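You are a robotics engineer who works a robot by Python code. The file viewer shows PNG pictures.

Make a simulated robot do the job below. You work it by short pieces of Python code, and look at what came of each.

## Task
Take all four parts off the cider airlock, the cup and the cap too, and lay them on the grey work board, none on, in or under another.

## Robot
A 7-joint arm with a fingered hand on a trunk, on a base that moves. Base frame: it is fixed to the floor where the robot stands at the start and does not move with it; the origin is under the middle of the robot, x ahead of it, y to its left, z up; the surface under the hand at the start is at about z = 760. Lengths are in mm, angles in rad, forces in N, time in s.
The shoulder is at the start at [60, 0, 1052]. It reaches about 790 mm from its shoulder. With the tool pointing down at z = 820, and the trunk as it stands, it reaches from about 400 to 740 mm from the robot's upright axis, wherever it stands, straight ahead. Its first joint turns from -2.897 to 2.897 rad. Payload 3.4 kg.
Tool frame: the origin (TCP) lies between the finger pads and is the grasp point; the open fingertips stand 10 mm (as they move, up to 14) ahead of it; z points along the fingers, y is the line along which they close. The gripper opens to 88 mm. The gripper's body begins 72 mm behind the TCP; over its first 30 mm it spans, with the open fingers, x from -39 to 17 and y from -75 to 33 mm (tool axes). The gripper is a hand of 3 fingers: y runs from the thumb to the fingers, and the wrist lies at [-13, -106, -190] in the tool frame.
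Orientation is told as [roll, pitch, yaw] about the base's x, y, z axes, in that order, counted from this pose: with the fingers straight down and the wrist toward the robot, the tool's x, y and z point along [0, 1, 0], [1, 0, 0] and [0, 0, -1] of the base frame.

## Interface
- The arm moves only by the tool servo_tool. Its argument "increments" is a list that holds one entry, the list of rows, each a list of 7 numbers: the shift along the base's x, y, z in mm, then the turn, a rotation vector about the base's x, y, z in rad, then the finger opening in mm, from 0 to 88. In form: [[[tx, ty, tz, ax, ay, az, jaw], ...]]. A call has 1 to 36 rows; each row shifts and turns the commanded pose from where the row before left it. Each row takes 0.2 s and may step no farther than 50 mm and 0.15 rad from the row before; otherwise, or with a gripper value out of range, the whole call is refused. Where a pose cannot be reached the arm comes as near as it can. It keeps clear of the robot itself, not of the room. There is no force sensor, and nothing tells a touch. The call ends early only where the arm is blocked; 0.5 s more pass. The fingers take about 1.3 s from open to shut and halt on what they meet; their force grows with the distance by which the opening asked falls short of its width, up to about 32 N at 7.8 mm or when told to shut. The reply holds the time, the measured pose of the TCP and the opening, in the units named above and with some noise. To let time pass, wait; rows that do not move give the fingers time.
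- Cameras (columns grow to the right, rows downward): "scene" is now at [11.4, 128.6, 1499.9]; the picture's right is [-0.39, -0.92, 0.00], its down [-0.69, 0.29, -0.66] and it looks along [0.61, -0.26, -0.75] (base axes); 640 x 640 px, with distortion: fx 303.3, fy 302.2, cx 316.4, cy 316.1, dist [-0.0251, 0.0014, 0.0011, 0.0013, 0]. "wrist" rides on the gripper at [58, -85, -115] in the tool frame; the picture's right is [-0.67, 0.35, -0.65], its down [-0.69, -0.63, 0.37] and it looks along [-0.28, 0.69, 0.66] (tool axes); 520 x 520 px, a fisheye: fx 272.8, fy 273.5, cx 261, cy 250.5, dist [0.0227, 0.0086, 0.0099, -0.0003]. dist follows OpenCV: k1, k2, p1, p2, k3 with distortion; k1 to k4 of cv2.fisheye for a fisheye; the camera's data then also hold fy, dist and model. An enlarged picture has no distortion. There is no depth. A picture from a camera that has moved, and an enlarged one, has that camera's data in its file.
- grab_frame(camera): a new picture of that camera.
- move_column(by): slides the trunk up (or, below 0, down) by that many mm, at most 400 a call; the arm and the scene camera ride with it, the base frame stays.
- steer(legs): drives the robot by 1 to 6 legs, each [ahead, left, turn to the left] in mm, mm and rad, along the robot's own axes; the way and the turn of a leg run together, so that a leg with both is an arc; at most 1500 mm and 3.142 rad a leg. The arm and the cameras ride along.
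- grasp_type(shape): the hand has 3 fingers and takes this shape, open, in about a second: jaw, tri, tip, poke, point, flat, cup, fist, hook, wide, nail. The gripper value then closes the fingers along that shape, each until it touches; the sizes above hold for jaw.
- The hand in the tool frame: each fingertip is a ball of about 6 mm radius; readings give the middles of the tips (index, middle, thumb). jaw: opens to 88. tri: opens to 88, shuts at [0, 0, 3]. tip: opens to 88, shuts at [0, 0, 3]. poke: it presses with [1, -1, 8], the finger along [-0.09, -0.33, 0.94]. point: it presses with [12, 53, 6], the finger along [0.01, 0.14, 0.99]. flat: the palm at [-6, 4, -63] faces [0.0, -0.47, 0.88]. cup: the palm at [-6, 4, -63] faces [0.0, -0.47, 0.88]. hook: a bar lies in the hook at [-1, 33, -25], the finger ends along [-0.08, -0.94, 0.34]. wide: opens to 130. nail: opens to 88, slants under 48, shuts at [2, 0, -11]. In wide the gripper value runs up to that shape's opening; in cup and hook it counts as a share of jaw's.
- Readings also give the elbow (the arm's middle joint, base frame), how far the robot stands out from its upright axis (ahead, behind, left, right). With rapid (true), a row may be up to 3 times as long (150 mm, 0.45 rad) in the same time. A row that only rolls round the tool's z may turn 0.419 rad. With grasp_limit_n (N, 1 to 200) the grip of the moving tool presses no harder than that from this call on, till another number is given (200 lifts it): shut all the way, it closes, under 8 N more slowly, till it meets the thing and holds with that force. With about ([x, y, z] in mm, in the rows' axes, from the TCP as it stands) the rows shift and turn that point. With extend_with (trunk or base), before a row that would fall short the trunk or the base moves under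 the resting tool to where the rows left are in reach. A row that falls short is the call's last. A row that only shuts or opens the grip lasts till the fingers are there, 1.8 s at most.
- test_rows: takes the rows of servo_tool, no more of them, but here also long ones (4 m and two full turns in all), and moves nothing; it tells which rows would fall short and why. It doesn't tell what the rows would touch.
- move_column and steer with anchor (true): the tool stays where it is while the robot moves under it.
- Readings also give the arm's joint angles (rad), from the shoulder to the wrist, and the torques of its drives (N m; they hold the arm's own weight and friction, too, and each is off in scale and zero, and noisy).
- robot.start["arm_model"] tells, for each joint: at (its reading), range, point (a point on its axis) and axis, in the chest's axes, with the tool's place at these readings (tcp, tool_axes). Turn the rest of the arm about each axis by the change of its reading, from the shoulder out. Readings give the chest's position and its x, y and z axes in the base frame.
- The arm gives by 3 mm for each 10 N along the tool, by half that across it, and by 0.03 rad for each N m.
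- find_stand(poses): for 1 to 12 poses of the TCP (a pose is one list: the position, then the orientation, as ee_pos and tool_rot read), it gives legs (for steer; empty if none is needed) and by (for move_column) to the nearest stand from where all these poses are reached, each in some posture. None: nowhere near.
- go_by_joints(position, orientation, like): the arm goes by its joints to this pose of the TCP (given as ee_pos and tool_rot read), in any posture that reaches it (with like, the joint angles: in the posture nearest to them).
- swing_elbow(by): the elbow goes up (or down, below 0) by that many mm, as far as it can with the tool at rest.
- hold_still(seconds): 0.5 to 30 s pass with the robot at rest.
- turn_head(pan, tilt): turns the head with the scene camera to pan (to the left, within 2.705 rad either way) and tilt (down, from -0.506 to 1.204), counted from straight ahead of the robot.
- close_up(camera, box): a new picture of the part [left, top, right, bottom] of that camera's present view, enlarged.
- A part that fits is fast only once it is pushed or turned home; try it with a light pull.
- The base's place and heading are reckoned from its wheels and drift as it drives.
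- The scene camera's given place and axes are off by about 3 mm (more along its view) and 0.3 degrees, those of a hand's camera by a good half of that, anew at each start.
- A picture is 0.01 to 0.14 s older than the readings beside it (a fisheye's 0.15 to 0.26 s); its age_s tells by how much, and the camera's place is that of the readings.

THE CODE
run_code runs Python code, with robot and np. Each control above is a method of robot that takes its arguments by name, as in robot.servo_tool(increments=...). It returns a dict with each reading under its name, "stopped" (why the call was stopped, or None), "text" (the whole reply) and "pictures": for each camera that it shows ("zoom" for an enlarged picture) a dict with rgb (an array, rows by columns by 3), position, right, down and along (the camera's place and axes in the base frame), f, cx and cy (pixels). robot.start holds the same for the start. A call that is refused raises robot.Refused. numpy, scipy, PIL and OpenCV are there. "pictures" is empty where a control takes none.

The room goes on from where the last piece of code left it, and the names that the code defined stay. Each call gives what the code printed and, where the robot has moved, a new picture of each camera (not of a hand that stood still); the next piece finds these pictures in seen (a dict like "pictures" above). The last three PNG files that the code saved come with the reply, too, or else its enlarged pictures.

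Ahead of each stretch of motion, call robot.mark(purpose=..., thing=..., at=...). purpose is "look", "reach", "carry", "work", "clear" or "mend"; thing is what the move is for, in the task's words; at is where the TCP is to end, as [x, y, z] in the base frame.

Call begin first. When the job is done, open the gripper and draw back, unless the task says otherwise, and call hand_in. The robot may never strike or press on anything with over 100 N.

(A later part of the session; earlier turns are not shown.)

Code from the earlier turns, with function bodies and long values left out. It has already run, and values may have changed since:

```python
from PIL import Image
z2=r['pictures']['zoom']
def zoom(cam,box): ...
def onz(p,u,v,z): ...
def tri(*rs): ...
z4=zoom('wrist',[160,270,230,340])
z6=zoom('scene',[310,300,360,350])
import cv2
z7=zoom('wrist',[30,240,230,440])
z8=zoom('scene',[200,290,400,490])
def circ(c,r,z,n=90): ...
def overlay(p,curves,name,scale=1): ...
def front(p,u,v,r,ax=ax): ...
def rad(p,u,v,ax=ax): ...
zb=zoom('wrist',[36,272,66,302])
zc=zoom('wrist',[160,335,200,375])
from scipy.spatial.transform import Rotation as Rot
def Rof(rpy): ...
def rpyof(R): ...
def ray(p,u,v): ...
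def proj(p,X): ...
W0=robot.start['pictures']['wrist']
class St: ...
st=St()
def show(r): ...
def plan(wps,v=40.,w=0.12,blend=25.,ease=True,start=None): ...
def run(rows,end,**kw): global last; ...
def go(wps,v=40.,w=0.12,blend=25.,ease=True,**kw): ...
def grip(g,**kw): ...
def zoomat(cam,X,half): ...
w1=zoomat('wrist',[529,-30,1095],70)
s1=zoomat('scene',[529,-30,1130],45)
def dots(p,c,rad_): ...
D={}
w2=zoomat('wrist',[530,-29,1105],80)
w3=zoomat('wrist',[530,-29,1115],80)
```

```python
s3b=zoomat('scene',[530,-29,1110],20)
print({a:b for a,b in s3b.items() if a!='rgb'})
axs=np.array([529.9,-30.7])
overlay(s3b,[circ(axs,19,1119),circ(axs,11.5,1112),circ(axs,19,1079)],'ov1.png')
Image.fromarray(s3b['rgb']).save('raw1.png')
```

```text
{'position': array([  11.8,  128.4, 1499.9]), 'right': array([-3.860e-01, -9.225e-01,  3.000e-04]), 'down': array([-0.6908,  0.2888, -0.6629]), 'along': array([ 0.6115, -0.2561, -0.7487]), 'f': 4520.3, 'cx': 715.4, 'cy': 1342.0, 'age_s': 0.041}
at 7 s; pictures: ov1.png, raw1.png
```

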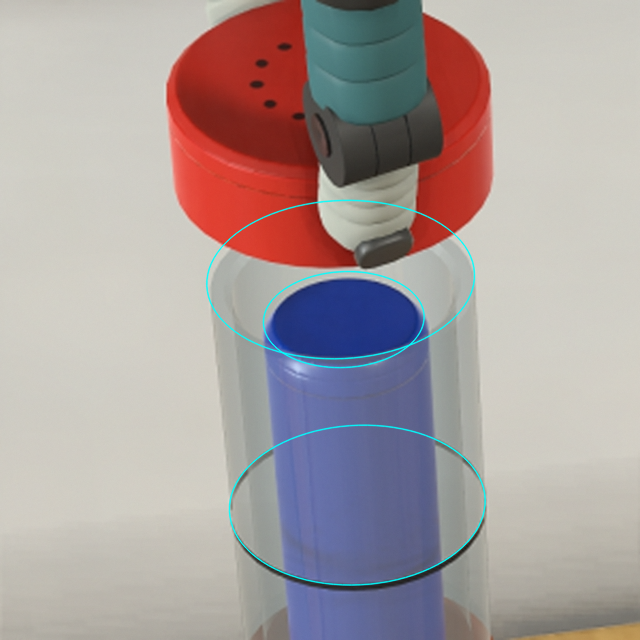

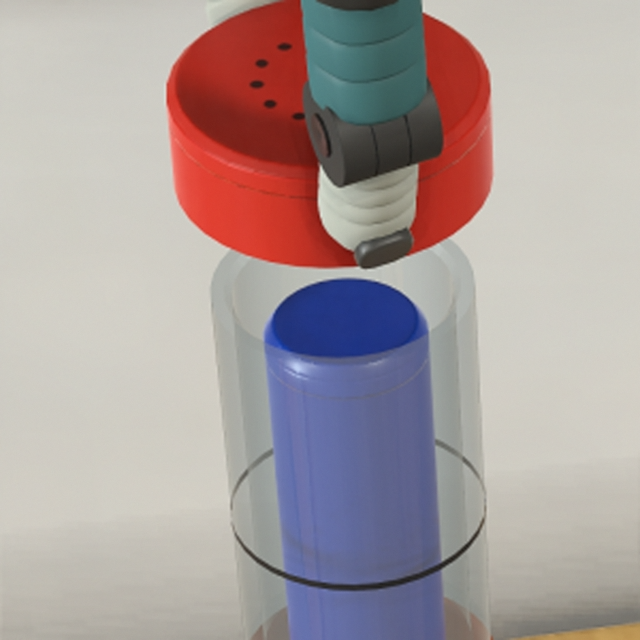

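```python
W3=seen['wrist']
print('button',tri(ray(W0,257,409),ray(W3,293,451)))
wv=zoom('wrist',[190,350,330,500])
print({a:b for a,b in wv.items() if a!='rgb'})
print('far right corner',tri(ray(w3,303,470),ray(z8,513,65)),onz(w3,303,470,772),onz(w1,375,448,772))
print('near right',tri(ray(W3,170,481),ray(z7,391,359)),onz(z7,391,359,772), onz(z7,151,107,772), onz(zb,212,256,772))
print('hole',tri(ray(w3,154,463),ray(zc,283,236)))
```

```text
button (array([ 487.15393287, -354.86978827,  913.52845188]), [0.1934399999437259, 0.19343999994378316])
{'position': array([ 451.9,   36.5, 1265.4]), 'right': array([ 0.2803, -0.7035,  0.6531]), 'down': array([-0.6933, -0.6189, -0.3693]), 'along': array([ 0.6639, -0.3493, -0.6612]), 'f': 588.8, 'cx': 263.0, 'cy': -223.6, 'age_s': 0.238}
far right corner (array([ 573.01703782, -262.74479495,  772.72049362]), [0.11600492653787717, 0.11600492653802998]) [ 573.16616933 -263.04735274  772.        ] [ 573.96256036 -261.82760393  772.        ]
near right (array([ 361.99691001, -224.49986821,  769.29126925]), [4.4403487740620085, 4.440348774061947]) [ 360.10081424 -218.82791819  772.        ] [444.77822993 211.61297492 772.        ] [442.85883942 210.93200362 772.        ]
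hole (array([ 530.84431014, -148.5611803 ,  808.35908892]), [0.3790951411282614, 0.3790951411281916])
at 7 s; pictures: 044_zoom.png
```

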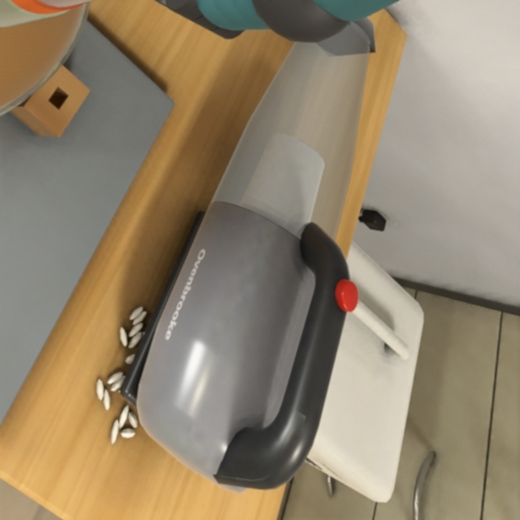

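```python
def ringfit(p,cen,r0=9.79):
    best=None
    for z in np.arange(700,1200,0.1):
        o=p['position']; pts=np.array([o+d*(z-o[2])/d[2] for d in cen])
        m=pts.mean(0); e=abs(np.linalg.norm(pts-m,axis=1).mean()-r0)
        if best is None or e<best[0]: best=(e,m)
    return best[1]
for nm,p,c,r_ in [('w1',w1,(347,198),55),('w2',w2,(321,217),62),('w3',w3,(380,196),62)]:
    cen=dots(p,c,r_); print(nm,len(cen),ringfit(p,[ray(p,*q)[1] for q in cen],9.87).round(1))
O=np.array([360.,-219.]);U=np.array([0.19,0.982]);V=np.array([0.982,-0.19]);ZB=772.
def B(u,v,h=0): return np.r_[O+U*u+V*v,ZB+h]
tgt=B(42,165,13.5)
Rc=Rof([0,0,-0.19])
rows,end=plan([(st.p+[0,-10,6],None,0),((522,-190,1140),Rc,0),(tgt+[0,0,130],Rc,0),(tgt+[0,0,14],Rc,0)],v=45,blend=70)
t=robot.test_rows(increments=[rows]); print(t['text'],len(rows))
P=st.p+np.cumsum(np.array(rows)[:,:3],0); print(P.round())
```

```text
w1 12 [ 530.5  -28.9 1120.1]
w2 14 [ 525.2  -24.  1126.2]
w3 12 [ 530.1  -28.8 1150.5]
every row is in reach
fingertips at the last pose, as now bent (base frame): [[557.0, -210.0, 797.0], [555.0, -224.0, 797.0], [507.0, -205.0, 797.0]] 14
[[ 529.  -43. 1155.]
 [ 527.  -84. 1151.]
 [ 525. -125. 1147.]
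 [ 524. -159. 1136.]
 [ 523. -183. 1114.]
 [ 524. -195. 1081.]
 [ 526. -198. 1040.]
 [ 527. -202.  999.]
 [ 528. -205.  958.]
 [ 529. -208.  917.]
 [ 530. -209.  876.]
 [ 530. -209.  835.]
 [ 530. -209.  810.]
 [ 530. -209.  800.]]
at 7 s; pictures: scene, wrist
```

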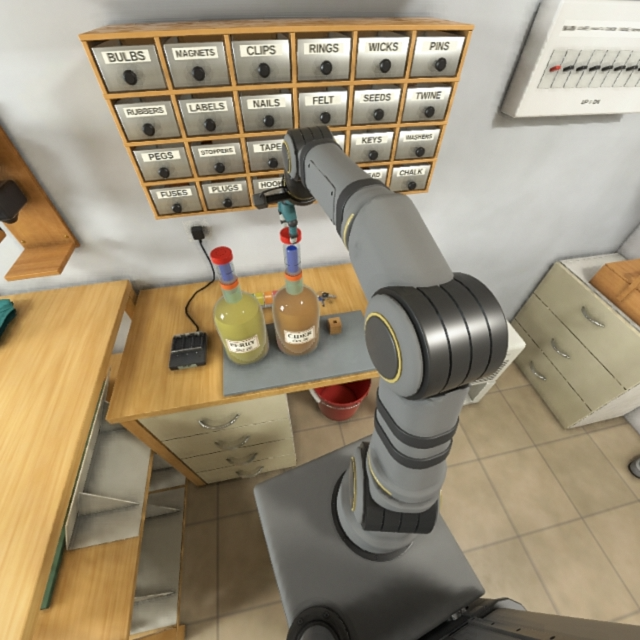

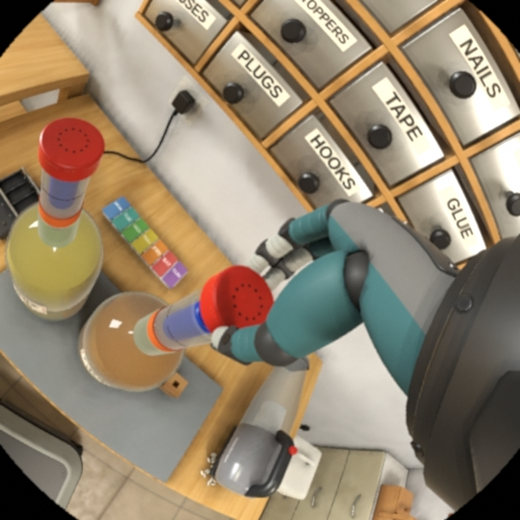

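```python
robot.mark(purpose='carry',thing='cap of the cider airlock',at=[float(x) for x in tgt.round()])
rows+= [[0,0,-7,0,0,0,0],[0,0,-4,0,0,0,0],[0,0,-2,0,0,0,0]]
end=(end[0]+[0,0,-13],end[1],0)
r=run(rows,end)
w4=zoomat('wrist',tgt,80)
s4=zoomat('scene',tgt,30)
```

```text
t 11.1 pos [532.6, -209.0, 788.4] rot [0.0, -0.003, -0.191] open 36.8 stopped None
  cmd [ 530.  -209.1  786.5] [ 0.    0.   -0.19] 0 tips [[5.7, 25.8, 3.1], [-9.2, 25.6, 3.3], [0.4, -25.4, 1.6]]
  q [0.796, 0.831, 0.353, 1.726, 0.148, 0.019, -0.59] tau [0.22, -10.85, 1.39, -1.82, -0.09, -0.03, -0.02] elbow [215.8, -142.1, 1206.4] chest [-0.3, -0.6, 1051.5]
at 11 s; pictures: scene, wrist, 049_zoom.png, 051_zoom.png
```

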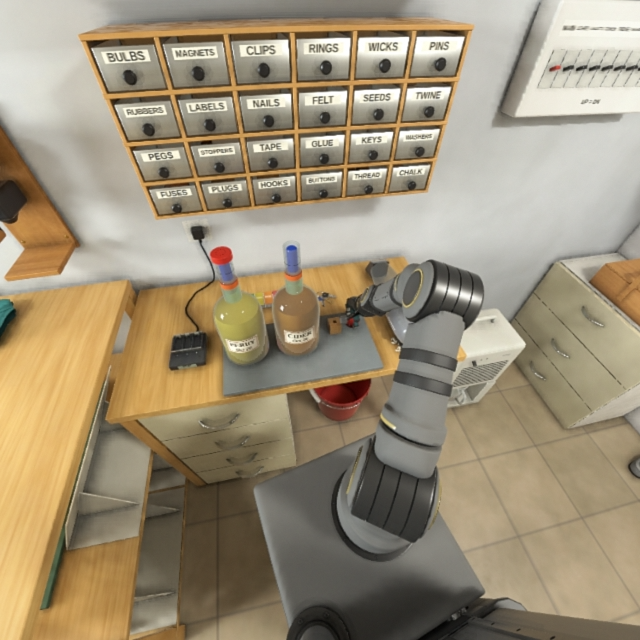

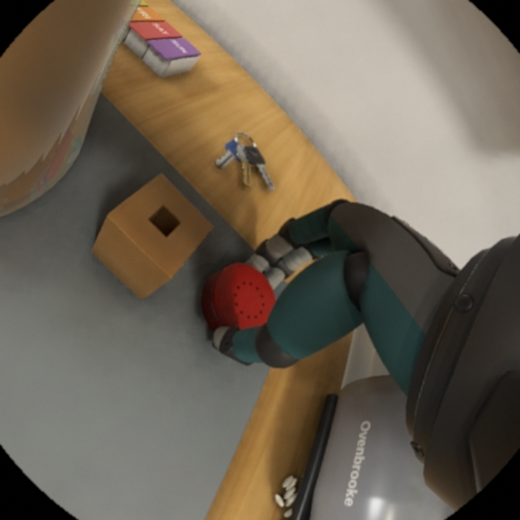

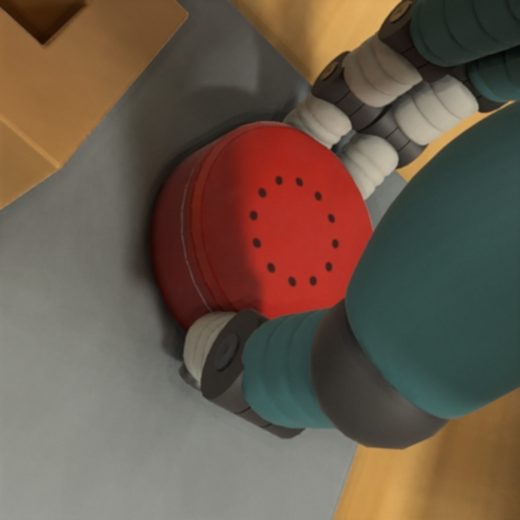

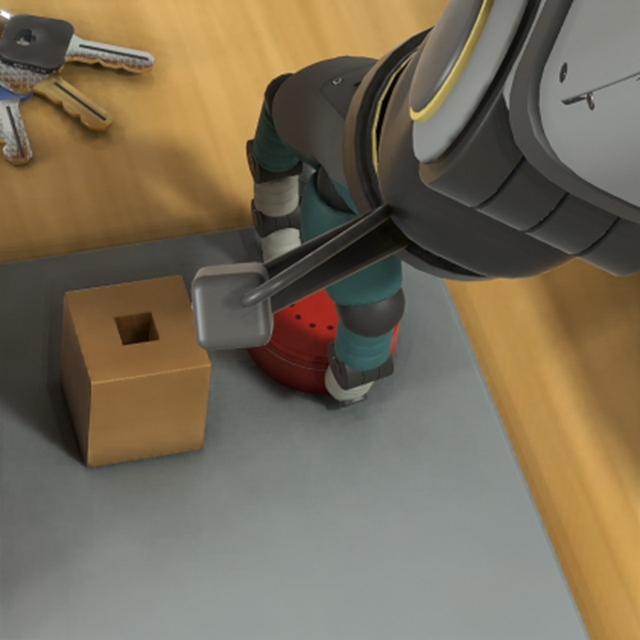

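```python
wb=zoomat('wrist',[530,-148,795],75)
print({a:b for a,b in wb.items() if a!='rgb'})
cen=dots(w4,(295,231),62); print(len(cen))
im=w4['rgb'].astype(float)
m=(im[...,0]<85)&((np.mgrid[:520,:520][1]-295)**2+(np.mgrid[:520,:520][0]-231)**2<62**2)
n,lab,stt,cen=cv2.connectedComponentsWithStats(m.astype(np.uint8)); cen=cen[1:][stt[1:,4]>=10]; print(len(cen),ringfit(w4,[ray(w4,*q)[1] for q in cen],9.87))
```

```text
{'position': array([ 459. , -137.9,  904.1]), 'right': array([ 0.2153, -0.7241,  0.6553]), 'down': array([-0.7469, -0.5543, -0.3672]), 'along': array([ 0.6292, -0.4104, -0.6601]), 'f': 756.6, 'cx': 606.1, 'cy': 317.3, 'age_s': 0.244}
13
12 [ 386.7384069   -65.87457243 1016.9       ]
at 11 s; pictures: 054_zoom.png
```

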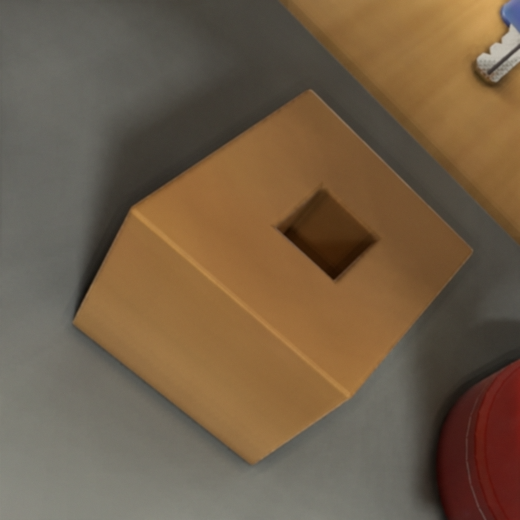

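```python
for a,b,c in [((311,88),(286,159),(232,236)),((473,250),(350,234),(372,216)),((349,398),(278,316),(406,323)),((132,208),(214,238),(264,345)),((73,322),(167,250),(258,444)),((253,465),(230,322),(397,425))]:
    print(tri(ray(wb,*a),ray(zc,*b)),tri(ray(wb,*a),ray(z6,*c))[0].round(1))
def ringfit(p,cen,r0=9.87):
    o=p['position']; z1_=o[2]-100
    pts=np.array([o+d*(z1_-o[2])/d[2] for d in cen]); m=pts.mean(0); k=r0/np.linalg.norm(pts-m,axis=1).mean()
    return o+(m-o)*k
print(ringfit(w4,[ray(w4,*q)[1] for q in cen]))
```

```text
(array([ 549.91065074, -133.60975502,  809.8170553 ]), [0.5349879138578656, 0.5349879138579077]) [ 547.4 -133.8  814.3]
(array([ 544.06166956, -168.25435529,  808.12752647]), [0.1489101382338124, 0.14891013823389293]) [ 545.  -169.   808.8]
(array([ 511.27137178, -162.68185575,  803.51789426]), [0.4512673521507501, 0.45126735215076685]) [ 498.9 -155.7  828.1]
(array([ 515.93954051, -127.05676844,  810.001999  ]), [1.254077738081281, 1.2540777380810213]) [ 512.2 -126.9  817.3]
(array([ 515.08198798, -127.11235699,  774.04562519]), [1.3285909534743379, 1.3285909534742086]) [ 511.7 -126.7  782.1]
(array([ 511.27455074, -162.60211652,  765.41459334]), [1.135649034145029, 1.1356490341450471]) [ 503.4 -158.2  784.9]
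[ 531.28686109 -209.95061297  791.2605568 ]
at 11 s; pictures: none, as the robot has not moved
```

```python
def sides(p,uv,z):
    P=np.array([onz(p,*q,z) for q in uv]); return np.linalg.norm(P-np.roll(P,1,0),axis=1).round(2),P.mean(0).round(1)
print(sides(zc,[(286,159),(350,234),(278,316),(214,238)],808))
print(sides(z6,[(232,236),(372,216),(406,323),(264,345)],808))
for z in (804,806,808,810): print(z,sides(wb,[(311,88),(473,250),(349,398),(132,208)],z))
for zt in (806,808):
  for top,bot in [((132,208),(73,322)),((349,398),(253,465))]:
    P=onz(wb,*top,zt);o,d=ray(wb,*bot); t=((P-o)[:2]@d[:2])/(d[:2]@d[:2]); print(zt,(o+t*d).round(1),P.round(1))
```

```text
(array([33.8 , 34.44, 34.65, 33.82]), array([ 530.7, -148.3,  808. ]))
(array([34.11, 34.12, 33.76, 33.89]), array([ 534.2, -150.4,  808. ]))
804 (array([37.47, 37.21, 37.63, 37.17]), array([ 532.9, -147.6,  804. ]))
806 (array([36.73, 36.47, 36.88, 36.43]), array([ 531.4, -147.4,  806. ]))
808 (array([35.98, 35.73, 36.13, 35.68]), array([ 530. , -147.2,  808. ]))
810 (array([35.23, 34.98, 35.37, 34.94]), array([ 528.5, -147. ,  810. ]))
806 [ 517.1 -126.1  766.1] [ 517. -126.  806.]
806 [ 509.6 -161.8  766.9] [ 509.7 -161.7  806. ]
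808 [ 515.9 -126.3  768.9] [ 515.9 -126.2  808. ]
808 [ 508.6 -161.3  769.7] [ 508.7 -161.2  808. ]
at 11 s; pictures: none, as the robot has not moved
```

```python
ZB=775.
deg=np.pi/180
beta=15*deg
def RG(h,b=beta):
    z=np.array([np.cos(b)*np.cos(h),np.cos(b)*np.sin(h),np.sin(b)]);y=np.array([-np.sin(h),np.cos(h),0]);return np.stack([np.cross(y,z),y,z],1)
def RE(h,b=beta):
    z=np.array([np.cos(b)*np.cos(h),np.cos(b)*np.sin(h),-np.sin(b)]);y=np.array([np.sin(h),-np.cos(h),0]);return np.stack([np.cross(y,z),y,z],1)
# rough hand model: spheres in the tool frame
def hand(g):
    t=g/2+6
    S=[]
    for x in (5,-9):
        for y,z,r_ in [(t,3,7),(t+4,-12,9),(max(t+6,38),-30,10),(max(t,38),-50,11),(28,-72,13)]: S.append((x*(1+(-z)/80),y,z,r_))
    for y,z,r_ in [(-t,3,8),(-t-2,-15,10),(-max(t,36),-35,13),(-44,-58,17)]: S.append((0,y,z,r_))
    S+=[(-11,-45,-90,32),(-11,5,-88,29),(-12,-55,-120,45),(-13,-80,-155,45),(-13,-106,-190,55),(58,-85,-115,22),(30,-80,-125,15)]
    return np.array(S,float)
AX=np.array([530.4,-29.])
def dcyl(P,c,r_,z0,z1):
    dr=np.linalg.norm(P[:,:2]-c,axis=1)-r_; dz=np.maximum(z0-P[:,2],P[:,2]-z1)
    return np.where((dr<0)&(dz<0),np.maximum(dr,dz),np.hypot(np.maximum(dr,0),np.maximum(dz,0)))
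def dbox(P,u0,u1,v0,v1,z0,z1):
    Q=np.stack([(P[:,:2]-O)@U,(P[:,:2]-O)@V,P[:,2]],1); d=np.maximum(np.array([u0,v0,z0])-Q,Q-np.array([u1,v1,z1]))
    return np.linalg.norm(np.maximum(d,0),axis=1)+np.minimum(d.max(1),0)
OB={'cider':lambda P:np.minimum(dcyl(P,AX,63,775,965),np.minimum(dcyl(P,AX,45,775,990),dcyl(P,AX,21,775,1048))),
    'perry':lambda P:np.minimum(dcyl(P,np.array([560,114]),63,775,985),dcyl(P,np.array([560,114]),23,775,1122)),
    'block':lambda P:dbox(P,84,120,136,172,775,813),
    'board':lambda P:dbox(P,0,438,0,217,760,ZB),
    'table':lambda P:dbox(P,-250,650,-15,450,730,763),
    'vac':lambda P:dbox(P,-170,-45,30,400,760,920),
    'cab':lambda P:dbox(P,-200,600,365,500,1080,1500),
    'body':lambda P:dcyl(P,AX,18.5,1048,1118)}
def poses(rows,start=None):
    p,R,g=start if start else (st.p,st.R,st.g); out=[]
    for r_ in rows:
        for k in (0.5,1):
            out.append((p+k*np.array(r_[:3]),Rot.from_rotvec(k*np.array(r_[3:6])).as_matrix()@R,r_[6]))
        p,R=out[-1][:2]
    return out
def clear(ps,held=None,gmin=37):
    res={}
    for i,(p,R,g) in enumerate(ps):
        S=hand(max(g,gmin))
        if held is not None: S=np.vstack([S,held])
        P=p+S[:,:3]@R.T
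        for k,f in OB.items():
            d=f(P)-S[:,3]; j=d.argmin()
            if k not in res or d[j]<res[k][0]: res[k]=(round(float(d[j]),1),i/2,int(j))
    return res
# arm model
AM=robot.start['arm_model']
def fk(q):
    T=np.eye(4);pts=[]
    for i in range(7):
        a=np.array(AM['axis'][i]);a/=np.linalg.norm(a);p=np.array(AM['point'][i])
        pts.append((T@np.r_[p,1])[:3])
        M=np.eye(4);M[:3,:3]=Rot.from_rotvec(a*(q[i]-AM['at'][i])).as_matrix();M[:3,3]=p-M[:3,:3]@p;T=T@M
    c=np.array([0,0,1051.7])
    return (T@np.r_[AM['tcp'],1])[:3]+c,T[:3,:3]@np.array(AM['tool_axes']).T,np.array(pts)+c
from scipy.optimize import least_squares
RNG=np.array(AM['range'])
def ik(p,R,q0):
    def f(q):
        P,RR,_=fk(q); return np.r_[(P-p),300*Rot.from_matrix(RR@R.T).as_rotvec(),1.0*(q-q0)]
    s=least_squares(f,np.clip(q0,RNG[:,0]+1e-3,RNG[:,1]-1e-3),bounds=(RNG[:,0],RNG[:,1])); return s.x,np.linalg.norm(s.fun[:6])
hG=-25*deg
PG=np.r_[AX,1067.]
dG=np.array([np.cos(hG),np.sin(hG),0])
Ppre=PG-55*dG
wp=[(st.p+[-3,0,55],st.R,56),((455,-170,960),None,60),((415,-40,1060),RG(hG),64),(Ppre,RG(hG),64)]
from scipy.spatial.transform import Slerp
sl=Slerp([0,1],Rot.from_matrix([st.R,RG(hG)]))
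wp[1]=(wp[1][0],sl(0.4).as_matrix(),60); wp[2]=((425,-35,1058),sl(0.88).as_matrix(),64)
rowsA,endA=plan(wp,v=42,w=0.14,blend=60,start=(st.p,st.R,56))
print(len(rowsA),clear(poses(rowsA)[3:]))
q=np.array(last['joint angles'])
for p,R,g in poses(rowsA)[1::4]:
    q,e=ik(p,R,q); print(p.round(),q.round(2),round(e,2))
qG=q
print(robot.test_rows(increments=[rowsA])['text'])
```

```text
19 {'cider': (35.1, 9.5, 1), 'perry': (72.0, 17.0, 2), 'block': (40.7, 0.0, 10), 'board': (52.8, 0.0, 10), 'table': (64.8, 0.0, 10), 'vac': (39.9, 0.0, 16), 'cab': (222.9, 0.0, 15), 'body': (38.0, 17.0, 0)}
[ 529. -209.  803.] [ 0.8   0.78  0.36  1.76  0.15  0.04 -0.58] 0.0
[ 515. -203.  861.] [ 0.86  0.56  0.42  1.94  0.13 -0.01 -0.61] 0.0
[ 493. -190.  898.] [ 0.96  0.36  0.53  2.19 -0.03 -0.25 -0.61] 0.0
[ 470. -178.  935.] [ 1.    0.17  0.56  2.4  -0.18 -0.46 -0.59] 0.0
[ 453. -157.  968.] [ 1.03  0.01  0.61  2.57 -0.22 -0.67 -0.68] 3.1
[ 444. -123.  994.] [ 1.63  0.03  1.3   2.57 -0.17 -0.79 -0.93] 36.55
[ 437.  -87. 1020.] [ 1.66  0.36  1.44  2.57 -0.13 -0.94 -1.48] 62.16
[ 429.  -52. 1046.] [ 1.59  0.81  1.39  2.57 -0.34 -1.05 -2.04] 78.29
[ 456.  -19. 1063.] [ 1.55  1.06  1.38  2.57 -0.54 -1.03 -2.39] 50.31
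[ 481.   -6. 1067.] [ 1.54  1.14  1.4   2.57 -0.57 -0.97 -2.53] 23.66
would fall short: row 10, 11, 12, 13, 14, 15, 16 (row 10: joint 4 at its end (1 is at the shoulder); short by 23.0 mm and 0.14 rad; the last pose is in reach with the trunk moved by -150.0 mm; with extend_with the robot looks for a place from which the rows are in reach)
fingertips at the last pose, as now bent (base frame): [[497.0, 15.0, 1063.0], [494.0, 16.0, 1077.0], [474.0, -30.0, 1068.0]]
at 11 s; pictures: scene, wrist
```

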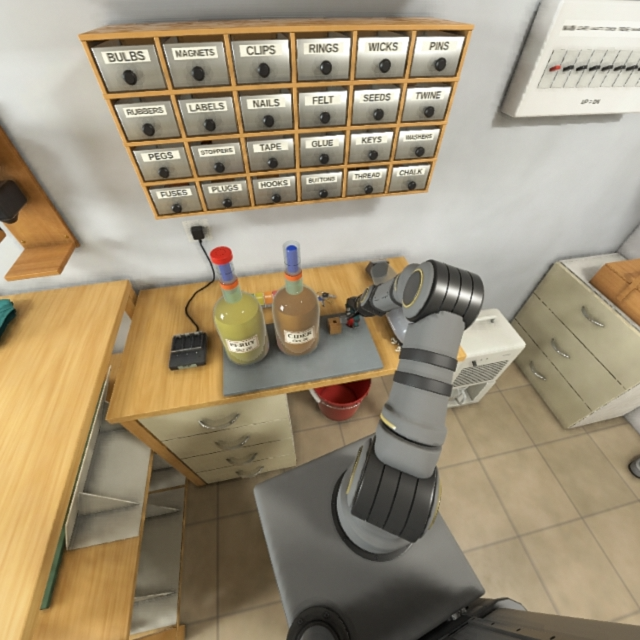

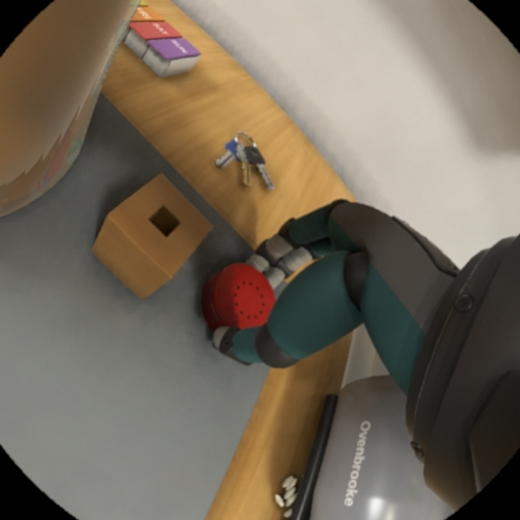

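```python
def ikm(p,R,q0,dz=0,dx=0,wq=1.0):
    lo,hi=RNG[:,0],RNG[:,1]
    def f(q):
        P,RR,_=fk(q); m=np.maximum(0,0.35-np.minimum(q-lo,hi-q))
        return np.r_[(P+[dx,0,dz]-p),300*Rot.from_matrix(RR@R.T).as_rotvec(),wq*(q-q0),4*m]
    s=least_squares(f,np.clip(q0,lo+1e-3,hi-1e-3),bounds=(lo,hi),max_nfev=40); return s.x,np.linalg.norm(s.fun[:6]),np.minimum(s.x-lo,hi-s.x).min()
q0=np.array(last['joint angles'])
print('G x down')
for h in (-10,0,10,20,30,40):
    for back in (50,0):
        d=np.array([np.cos(h*deg),np.sin(h*deg),0])
        q,e,m=ikm(PG-back*d,RG(h*deg),np.array([0.9,0.3,0.4,2.2,0,-0.8,-1.2])); print(h,back,q.round(2),round(e,1),round(m,2))
print('G x up')
for h in (-80,-65,-50,-40,-30):
    for back in (50,0):
        d=np.array([np.cos(h*deg),np.sin(h*deg),0])
        q,e,m=ikm(PG-back*d,RE(h*deg,-beta),np.array([-0.5,0.3,-0.2,2.2,0,-0.8,1.2])); print(h,back,q.round(2),round(e,1),round(m,2))
print('E x up')
for uv in [(52,62),(150,38)]:
  for h in (-40,-20,0,20,35,50,65):
    q,e,m=ikm(B(*uv,75),RE(h*deg),np.array([0.5,0.5,0.2,2.2,0,-1.0,1.2])); print(uv,h,q.round(2),round(e,1),round(m,2))
print('E x down')
for uv in [(135,45),(45,45)]:
  for h in (-80,-60,-40,-20,0,15):
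    q,e,m=ikm(B(*uv,75),RG(h*deg,-beta),np.array([0.5,0.5,0.2,2.2,0,-1.0,-1.2])); print(uv,h,q.round(2),round(e,1),round(m,2))
```

```text
G x down
-10 50 [ 0.85  0.21  0.45  2.55 -0.9  -1.45 -1.47] 0.0 0.02
-10 0 [ 0.79  0.34  0.45  2.35 -0.89 -1.36 -1.46] 0.0 0.21
0 50 [ 0.9   0.29  0.38  2.42 -1.19 -1.51 -1.35] 0.0 0.15
0 0 [ 0.82  0.41  0.39  2.24 -1.15 -1.42 -1.32] 0.0 0.33
10 50 [ 0.91  0.38  0.32  2.26 -1.42 -1.59 -1.23] 0.0 0.31
10 0 [ 0.81  0.48  0.33  2.1  -1.35 -1.5  -1.2 ] 0.0 0.47
20 50 [ 0.91  0.49  0.31  2.07 -1.6  -1.67 -1.12] 0.0 0.34
20 0 [ 0.77  0.57  0.27  1.93 -1.51 -1.61 -1.08] 0.0 0.4
30 50 [ 0.99  0.63  0.4   1.86 -1.79 -1.72 -1.  ] 0.0 0.28
30 0 [ 0.78  0.68  0.31  1.75 -1.67 -1.69 -0.97] 0.0 0.32
40 50 [ 1.03  0.79  0.51  1.63 -1.97 -1.79 -0.86] 0.0 0.22
40 0 [ 0.84  0.81  0.42  1.55 -1.85 -1.75 -0.85] 0.0 0.25
G x up
-80 50 [-0.85  1.58 -1.41  0.86  2.86 -2.01  0.19] 28.4 0.0
-80 0 [-0.7   1.59 -1.41  0.75  2.86 -2.01  0.19] 11.8 0.0
-65 50 [-0.78  1.14 -0.6   1.11  2.2  -2.    0.63] 0.0 0.0
-65 0 [-0.64  1.13 -0.52  1.1   2.1  -1.95  0.65] 0.0 0.05
-50 50 [-0.82  0.88 -0.44  1.54  1.99 -1.83  0.88] 0.0 0.17
-50 0 [-0.64  0.9  -0.36  1.46  1.87 -1.8   0.86] 0.0 0.21
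-40 50 [-0.78  0.73 -0.33  1.77  1.82 -1.77  1.02] 0.0 0.24
-40 0 [-0.59  0.78 -0.24  1.67  1.7  -1.74  0.99] 0.0 0.27
-30 50 [-0.7   0.6  -0.22  1.98  1.63 -1.72  1.15] 0.0 0.29
-30 0 [-0.51  0.67 -0.13  1.85  1.51 -1.69  1.09] 0.0 0.32
E x up
(52, 62) -40 [ 0.38  0.96  0.42  2.13  1.23 -1.66  1.21] 0.0 0.35
(52, 62) -20 [ 0.43  0.89  0.3   2.36  0.79 -1.59  1.3 ] 0.0 0.2
(52, 62) 0 [ 0.58  0.86  0.15  2.47  0.2  -1.56  1.33] 0.0 0.1
(52, 62) 20 [ 0.74  0.84  0.    2.42 -0.42 -1.47  1.36] 0.0 0.15
(52, 62) 35 [ 0.8   0.86 -0.09  2.29 -0.82 -1.41  1.46] 0.0 0.28
(52, 62) 50 [ 0.78  0.91 -0.19  2.1  -1.13 -1.44  1.61] 0.0 0.47
(52, 62) 65 [ 0.72  1.   -0.3   1.87 -1.36 -1.54  1.75] 0.0 0.46
(150, 38) -40 [ 0.02  0.97  0.41  2.06  1.56 -1.7   1.26] 0.0 0.31
(150, 38) -20 [ 0.11  0.92  0.4   2.33  1.16 -1.68  1.35] 0.0 0.24
(150, 38) 0 [ 0.22  0.9   0.28  2.52  0.64 -1.69  1.39] 0.0 0.05
(150, 38) 20 [ 0.54  0.9   0.18  2.57 -0.08 -1.67  1.24] 3.0 0.0
(150, 38) 35 [ 0.64  0.86  0.04  2.52 -0.53 -1.55  1.26] 0.0 0.05
(150, 38) 50 [ 0.69  0.85 -0.05  2.38 -0.93 -1.44  1.36] 0.0 0.18
(150, 38) 65 [ 0.66  0.88 -0.14  2.2  -1.24 -1.44  1.52] 0.0 0.37
E x down
(135, 45) -80 [ 0.16  0.8   0.38  2.38  0.86 -1.56 -1.59] 0.0 0.19
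(135, 45) -60 [ 0.25  0.75  0.23  2.56  0.33 -1.56 -1.51] 0.0 0.01
(135, 45) -40 [ 0.49  0.77  0.1   2.57 -0.36 -1.53 -1.55] 8.9 0.0
(135, 45) -20 [ 0.59  0.73 -0.07  2.49 -0.96 -1.44 -1.44] 0.0 0.08
(135, 45) 0 [ 0.61  0.78 -0.19  2.26 -1.42 -1.48 -1.28] 0.0 0.31
(135, 45) 15 [ 0.56  0.86 -0.27  2.05 -1.66 -1.59 -1.18] 0.0 0.42
(45, 45) -80 [ 0.34  0.74  0.19  2.46  0.56 -1.48 -1.49] 0.0 0.1
(45, 45) -60 [ 0.48  0.73  0.04  2.56 -0.07 -1.5  -1.45] 0.0 0.01
(45, 45) -40 [ 0.66  0.73 -0.11  2.49 -0.71 -1.47 -1.41] 0.0 0.07
(45, 45) -20 [ 0.73  0.78 -0.23  2.3  -1.22 -1.49 -1.28] 0.0 0.27
(45, 45) 0 [ 0.7   0.88 -0.34  2.02 -1.57 -1.62 -1.15] 0.0 0.38
(45, 45) 15 [ 0.77  0.96 -0.28  1.78 -1.82 -1.69 -1.07] 0.0 0.31
at 11 s; pictures: none, as the robot has not moved
```

```python
W4=seen['wrist']
for uv in [(328,396),(297,518)]:
    P=onz(W4,*uv,768); print('vac base',P.round(),((P[:2]-O)@U).round(),((P[:2]-O)@V).round())
hG=15*deg; dG=np.array([np.cos(hG),np.sin(hG),0]); Ppre=PG-55*dG
sl=Slerp([0,1],Rot.from_matrix([st.R,RG(hG)]))
wp=[(st.p+[-2,0,60],st.R,56),((490,-190,975),sl(0.35).as_matrix(),60),((462,-75,1060),sl(0.9).as_matrix(),64),(Ppre,RG(hG),64)]
rowsA,endA=plan(wp,v=42,w=0.14,blend=60,start=(st.p,st.R,56))
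print(len(rowsA),clear(poses(rowsA)[3:]))
q=np.array(last['joint angles'])
for p,R,g in poses(rowsA)[1::4]:
    q,e,m=ikm(p,R,q); print(p.round(),q.round(2),round(e,2),round(m,2))
qG=q
print(robot.test_rows(increments=[rowsA])['text'])
a_t=np.array([-np.cos(beta),0,np.sin(beta)])
def pourpose(th,C,kap,hE,dM=51.,c_t=np.zeros(3),a_t=a_t,RE_=None):
    k=np.array([np.cos(kap),np.sin(kap),0]); m=np.array([np.sin(kap),-np.cos(kap),0]); Z=np.array([0,0,1.])
    R=Rot.from_rotvec(k*(th-np.pi)).as_matrix()@(RE(hE) if RE_ is None else RE_)
    a=Z*np.cos(th)+m*np.sin(th); nl=-Z*np.sin(th)+m*np.cos(th)
    d=th/deg
    pr=np.interp(d,[110,180],[20,24]); lift=np.interp(d,[60,75,90,100,110,120],[95,55,20,6,1,0])
    M=C+Z*lift-pr*a-15.5*nl
    return M-dM*a-R@c_t,R
held=np.array([[*(a_t*s),r_] for s,r_ in [(33,18.5),(15,18.5),(0,18.5),(-25,6),(-40,6),(-55,6)]])
for (C,kap,hE) in [(B(140,55),25*deg,65*deg),(B(135,55),15*deg,60*deg),(B(125,50),10*deg,55*deg)]:
    print('C',C,kap/deg,hE/deg)
    q=qG; ps=[]
    for th in (60,75,90,100,110,120,135,150,165,180):
        p,R=pourpose(th*deg,C,kap,hE); ps.append((p,R,0)); q,e,m=ikm(p,R,q); print(th,p.round(),q.round(2),round(e,1),round(m,2),clear([ps[-1]],None,33)['board'])
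    print(clear(ps,held,33))
```

```text
vac base [ 506. -321.  768.] -72.0 163.0
vac base [ 411. -309.  768.] -79.0 67.0
22 {'cider': (37.6, 15.0, 0), 'perry': (109.0, 20.0, 0), 'block': (40.7, 0.0, 10), 'board': (53.4, 0.0, 10), 'table': (65.4, 0.0, 10), 'vac': (39.6, 0.0, 16), 'cab': (216.1, 1.0, 15), 'body': (37.9, 19.0, 0)}
[ 529. -209.  802.] [ 0.8   0.78  0.36  1.76  0.15  0.04 -0.58] 0.0 0.81
[ 523. -207.  864.] [ 0.95  0.6   0.5   1.89  0.12  0.03 -0.63] 0.0 0.68
[ 511. -201.  903.] [ 1.32  0.56  0.87  2.08 -0.13 -0.15 -0.68] 0.01 0.49
[ 500. -195.  942.] [ 1.67  0.59  1.18  2.22 -0.4  -0.28 -0.71] 0.01 0.34
[ 490. -184.  975.] [ 1.9   0.69  1.36  2.32 -0.67 -0.38 -0.76] 0.01 0.24
[ 484. -164.  994.] [ 1.98  0.79  1.39  2.39 -0.93 -0.5  -0.83] 0.01 0.17
[ 478. -142. 1011.] [ 2.    0.86  1.36  2.42 -1.21 -0.63 -0.86] 0.01 0.15
[ 473. -119. 1027.] [ 1.98  0.89  1.31  2.4  -1.47 -0.76 -0.89] 0.01 0.16
[ 467.  -97. 1044.] [ 1.94  0.9   1.27  2.36 -1.69 -0.89 -0.93] 0.01 0.2
[ 465.  -73. 1059.] [ 1.87  0.92  1.25  2.29 -1.87 -0.99 -0.99] 0.0 0.28
[ 475.  -47. 1066.] [ 1.74  0.95  1.23  2.2  -1.98 -1.04 -1.06] 0.0 0.37
every row is in reach
fingertips at the last pose, as now bent (base frame): [[477.0, -18.0, 1063.0], [473.0, -19.0, 1076.0], [488.0, -67.0, 1067.0]]
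C [440.61 -91.97 775.  ] 25.0 65.0
60 [411. -29. 848.] [ 1.69  1.43  0.64  2.52 -1.35 -1.   -1.43] 0.0 0.05 (48.8, 0.0, 10)
75 [410. -26. 827.] [ 1.7   1.47  0.63  2.49 -1.33 -0.95 -1.2 ] 0.0 0.08 (25.3, 0.0, 10)
90 [411. -28. 810.] [ 1.72  1.48  0.64  2.45 -1.32 -0.88 -0.93] 0.0 0.11 (8.4, 0.0, 10)
100 [412. -31. 809.] [ 1.74  1.46  0.67  2.44 -1.3  -0.82 -0.73] 0.0 0.13 (6.7, 0.0, 10)
110 [415. -36. 815.] [ 1.77  1.43  0.72  2.44 -1.29 -0.74 -0.52] 0.0 0.13 (13.6, 0.0, 10)
120 [418. -43. 824.] [ 1.8   1.39  0.78  2.43 -1.3  -0.65 -0.28] 0.0 0.13 (24.3, 0.0, 10)
135 [424. -55. 837.] [ 1.83  1.34  0.85  2.39 -1.39 -0.55  0.15] 0.0 0.18 (40.1, 0.0, 10)
150 [431. -71. 846.] [ 1.79  1.27  0.87  2.31 -1.55 -0.54  0.66] 0.0 0.26 (53.0, 0.0, 10)
165 [439. -88. 851.] [ 1.7   1.19  0.82  2.2  -1.71 -0.61  1.16] 0.0 0.37 (61.9, 0.0, 10)
180 [ 447. -106.  850.] [ 1.59  1.17  0.73  2.07 -1.83 -0.72  1.59] 0.0 0.5 (51.2, 0.0, 16)
{'cider': (20.6, 3.5, 0), 'perry': (116.3, 0.5, 0), 'block': (43.9, 4.5, 7), 'board': (6.7, 1.5, 10), 'table': (18.7, 1.5, 10), 'vac': (40.3, 4.5, 16), 'cab': (334.7, 4.5, 3), 'body': (163.8, 4.0, 26)}
C [439.66 -96.88 775.  ] 14.999999999999998 59.99999999999999
60 [422. -30. 848.] [ 1.54  1.51  0.69  2.57 -0.97 -1.23 -1.74] 4.7 0.0 (49.8, 0.0, 10)
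75 [421. -27. 827.] [ 1.6   1.53  0.69  2.56 -0.94 -1.13 -1.52] 0.0 0.01 (26.4, 0.0, 10)
90 [421. -28. 810.] [ 1.67  1.55  0.7   2.53 -0.93 -1.   -1.26] 0.0 0.04 (9.5, 0.0, 10)
100 [422. -32. 809.] [ 1.73  1.54  0.73  2.52 -0.92 -0.89 -1.09] 0.0 0.05 (7.8, 0.0, 10)
110 [424. -38. 815.] [ 1.8   1.52  0.79  2.51 -0.89 -0.76 -0.92] 0.0 0.05 (14.7, 0.0, 10)
120 [426. -44. 824.] [ 1.88  1.52  0.85  2.51 -0.87 -0.61 -0.75] 0.0 0.06 (25.3, 0.0, 10)
135 [429. -58. 837.] [ 2.01  1.58  0.96  2.46 -0.83 -0.36 -0.54] 0.0 0.11 (40.9, 0.0, 10)
150 [434. -74. 846.] [ 2.1   1.68  1.04  2.38 -0.74 -0.11 -0.41] 0.0 0.19 (53.6, 0.0, 10)
165 [439. -93. 851.] [ 2.13  1.77  1.09  2.26 -0.57  0.09 -0.35] 0.0 0.29 (62.2, 0.0, 10)
180 [ 444. -112.  850.] [ 2.1   1.79  1.11  2.13 -0.28  0.24 -0.38] 0.0 0.27 (53.8, 0.0, 16)
{'cider': (16.8, 3.0, 0), 'perry': (103.7, 0.0, 2), 'block': (49.1, 4.5, 7), 'board': (7.8, 1.5, 10), 'table': (19.8, 1.5, 10), 'vac': (47.8, 4.5, 16), 'cab': (340.3, 4.5, 2), 'body': (163.7, 4.0, 26)}
C [ 432.85 -105.75  775.  ] 10.0 55.0
60 [421. -38. 848.] [ 1.53  1.56  0.69  2.57 -0.92 -1.32 -1.81] 5.4 0.0 (49.8, 0.0, 10)
75 [420. -34. 827.] [ 1.6   1.59  0.69  2.56 -0.89 -1.22 -1.59] 0.0 0.0 (26.4, 0.0, 10)
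90 [421. -36. 810.] [ 1.68  1.6   0.69  2.54 -0.89 -1.08 -1.34] 0.0 0.03 (9.5, 0.0, 10)
100 [421. -40. 809.] [ 1.74  1.59  0.72  2.53 -0.87 -0.97 -1.17] 0.0 0.03 (7.8, 0.0, 10)
110 [422. -45. 815.] [ 1.82  1.57  0.77  2.54 -0.83 -0.84 -1.01] 0.0 0.03 (14.7, 0.0, 10)
120 [423. -52. 824.] [ 1.91  1.55  0.84  2.54 -0.79 -0.7  -0.85] 0.0 0.03 (25.3, 0.0, 10)
135 [426. -66. 837.] [ 2.04  1.59  0.93  2.5  -0.74 -0.45 -0.64] 0.0 0.07 (40.9, 0.0, 10)
150 [429. -83. 846.] [ 2.14  1.67  1.01  2.42 -0.66 -0.21 -0.49] 0.0 0.14 (53.6, 0.0, 10)
165 [ 432. -102.  851.] [ 2.18  1.75  1.06  2.32 -0.54 -0.   -0.38] 0.0 0.25 (62.2, 0.0, 10)
180 [ 436. -121.  850.] [ 2.18  1.8   1.08  2.19 -0.3   0.16 -0.38] 0.0 0.26 (58.2, 0.0, 15)
{'cider': (20.6, 2.0, 0), 'perry': (106.7, 0.0, 2), 'block': (58.8, 4.5, 5), 'board': (7.8, 1.5, 10), 'table': (19.8, 1.5, 10), 'vac': (44.5, 4.5, 15), 'cab': (348.0, 4.5, 2), 'body': (168.4, 4.0, 26)}
at 11 s; pictures: scene, wrist
```

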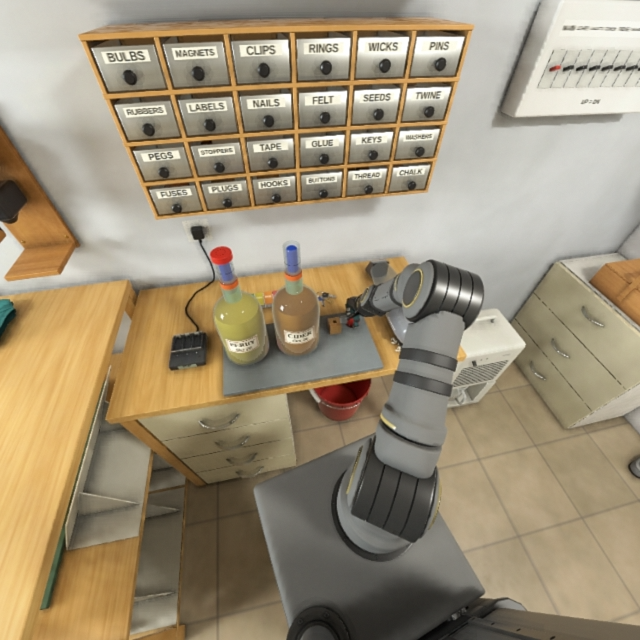

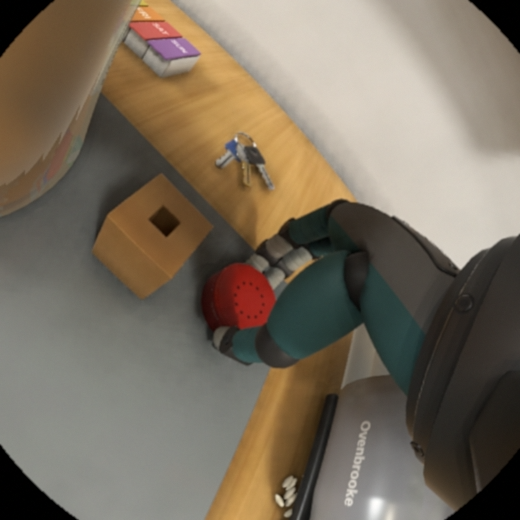

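```python
OB['vac']=lambda P:dbox(P,-190,-68,30,400,760,920)
robot.mark(purpose='clear',thing='cap of the cider airlock',at=[528,-209,846])
r=grip(56)
robot.mark(purpose='reach',thing='body of the cider airlock',at=[530,-29,1067])
r=run(rowsA,endA)
w5=zoomat('wrist',[530,-29,1075],85)
s5=zoomat('scene',[520,-35,1075],45)
s5c=zoomat('scene',[530,-200,790],30)
```

```text
t 12.6 pos [532.6, -210.5, 786.6] rot [0.002, 0.002, -0.191] open 54.3 stopped None
  cmd [ 530.  -209.1  786.5] [ 0.    0.   -0.19] 56.0 tips [[4.7, 34.3, 2.1], [-8.6, 33.0, 3.0], [0.5, -34.8, 1.6]]
  q [0.796, 0.834, 0.353, 1.724, 0.148, 0.019, -0.59] tau [0.12, -14.36, 2.05, -2.68, 0.03, -0.28, 0.06] elbow [216.8, -143.6, 1202.1] chest [-0.4, -0.0, 1050.9]
t 17.5 pos [478.8, -42.7, 1066.9] rot [-1.836, 0.002, 1.832] open 61.3 stopped None
  cmd [ 477.3  -43.2 1067. ] [-1.833 -0.     1.833] 64 tips [[4.9, 36.6, 2.8], [-9.1, 37.1, 2.5], [-0.2, -38.6, 1.8]]
  q [1.777, 1.14, 1.316, 2.171, -2.171, -0.897, -0.972] tau [0.02, -9.0, 7.25, -1.12, 0.36, -0.53, -0.02] elbow [40.6, -243.9, 1155.8] chest [-1.0, 1.0, 1054.0]
at 17 s; pictures: scene, wrist, 062_zoom.png, 064_zoom.png, 066_zoom.png
```

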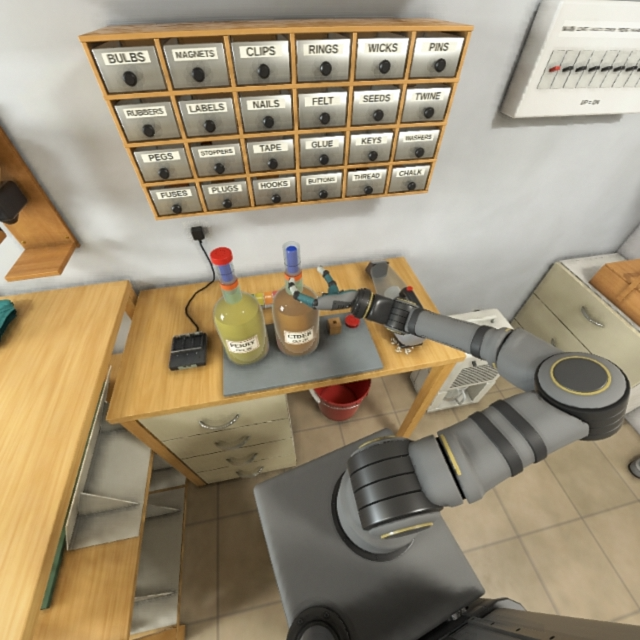

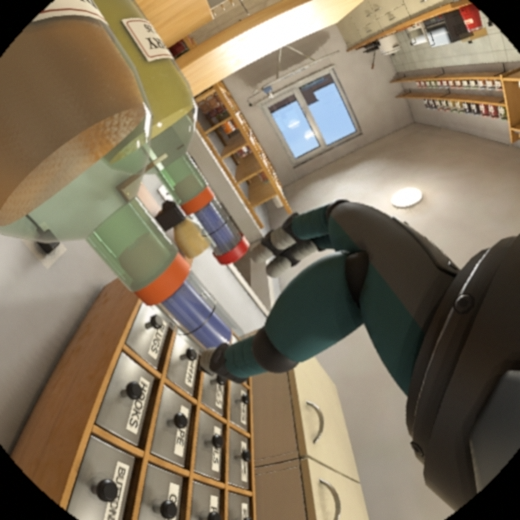

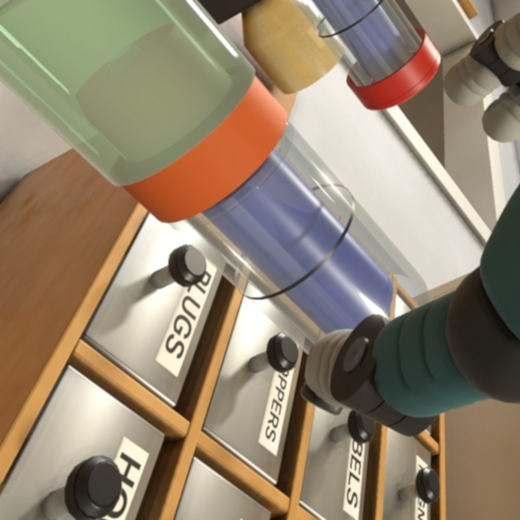

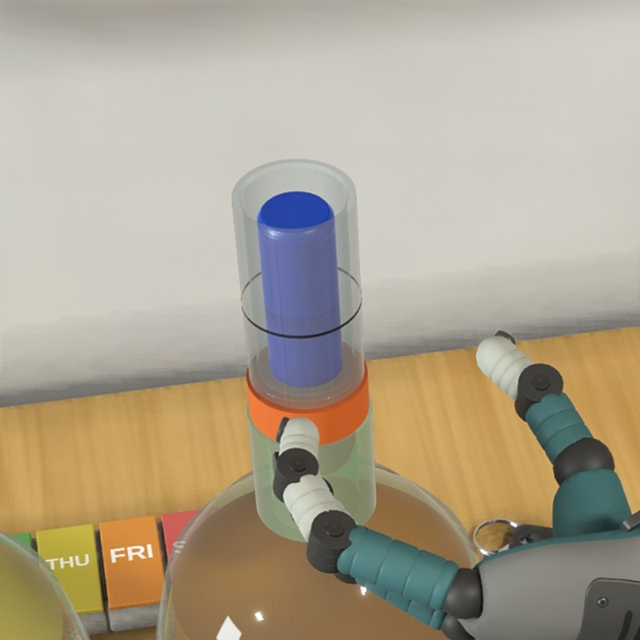

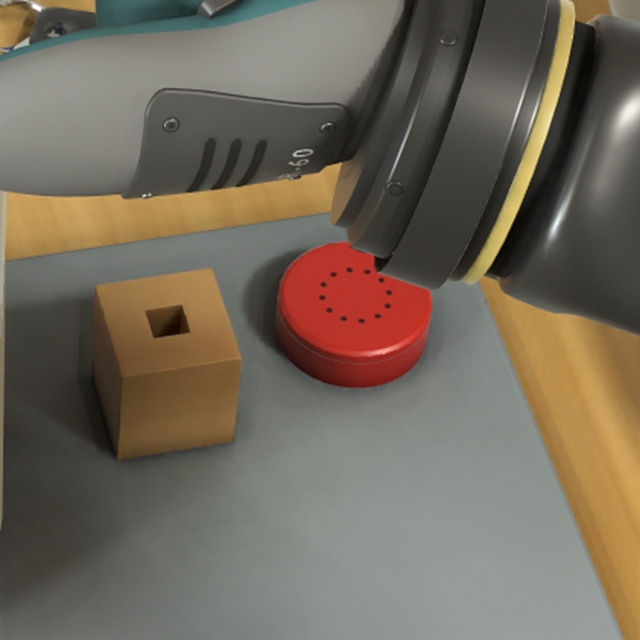

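```python
overlay(w5,[circ(AX,18.7,1078),circ(AX,19.7,1048),circ(AX,19.7,1033.5),circ(AX,18.5,1118)],'ov1.png',2)
overlay(s5,[circ(AX,18.7,1078),circ(AX,19.7,1048),circ(AX,19.7,1033.5),circ(AX,18.5,1118)]+[circ((np.array(r['ee_pos'])+Rof(r['tool_rot'])@np.array(t))[:2],6,(np.array(r['ee_pos'])+Rof(r['tool_rot'])@np.array(t))[2]) for t in r['fingertips']],'ov2.png',1)
```

```text
at 17 s; pictures: ov1.png, ov2.png
```

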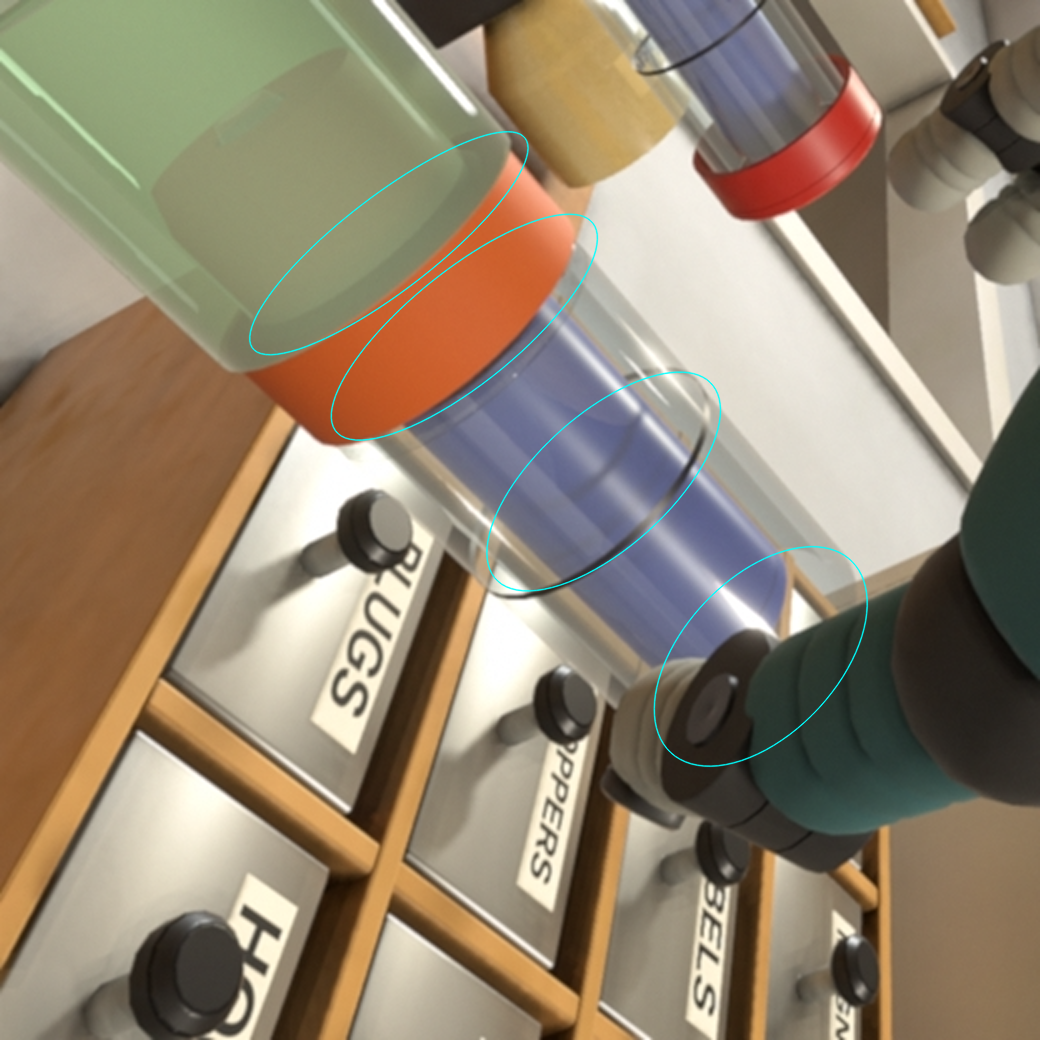

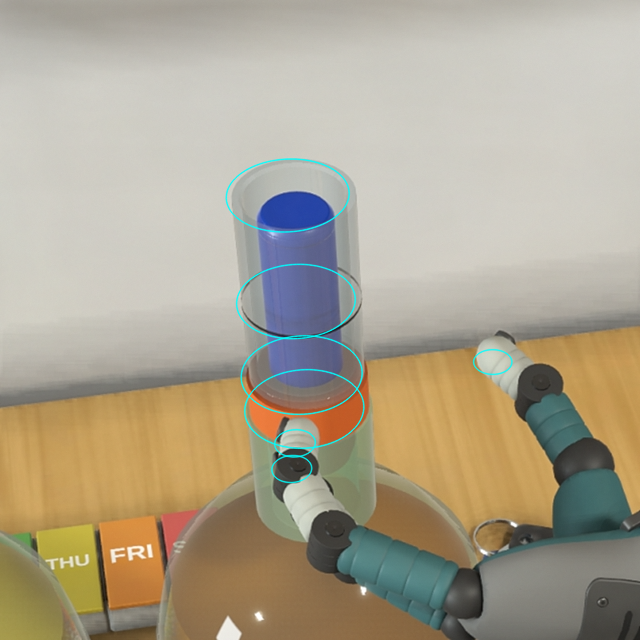

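```python
AX=np.array([531.4,-29.7])
r=go([((530.1,-30.1,1067),None,58)],v=24)
r=grip(0,grasp_limit_n=20)
w6=zoomat('wrist',[531,-29.7,1062],110)
s6=zoomat('scene',[525,-32,1075],45)
```

```text
t 18.8 pos [532.9, -29.5, 1066.0] rot [-1.836, 0.002, 1.832] open 56.8 stopped None
  cmd [ 530.1  -30.1 1067. ] [-1.833 -0.     1.833] 58 tips [[4.9, 34.4, 2.9], [-8.7, 35.3, 2.4], [0.0, -35.1, 1.6]]
  q [1.562, 1.182, 1.29, 2.004, -2.129, -0.84, -0.977] tau [-0.14, -9.05, 7.49, -1.07, 0.51, -0.36, -0.03] elbow [96.5, -243.0, 1139.0] chest [-0.8, 1.0, 1054.0]
t 20.7 pos [532.0, -30.1, 1065.9] rot [-1.836, 0.003, 1.832] open 29.4 stopped None
  cmd [ 530.1  -30.1 1067. ] [-1.833 -0.     1.833] 0.0 tips [[3.6, 21.2, 3.0], [-8.9, 22.5, 3.2], [0.9, -22.0, 1.0]]
  q [1.56, 1.182, 1.292, 2.004, -2.131, -0.84, -0.977] tau [0.84, -9.92, 6.87, -1.37, 0.51, -0.46, 0.04] elbow [95.4, -241.9, 1142.5] chest [-0.7, 1.3, 1054.0]
at 21 s; pictures: scene, wrist, 071_zoom.png, 073_zoom.png
```

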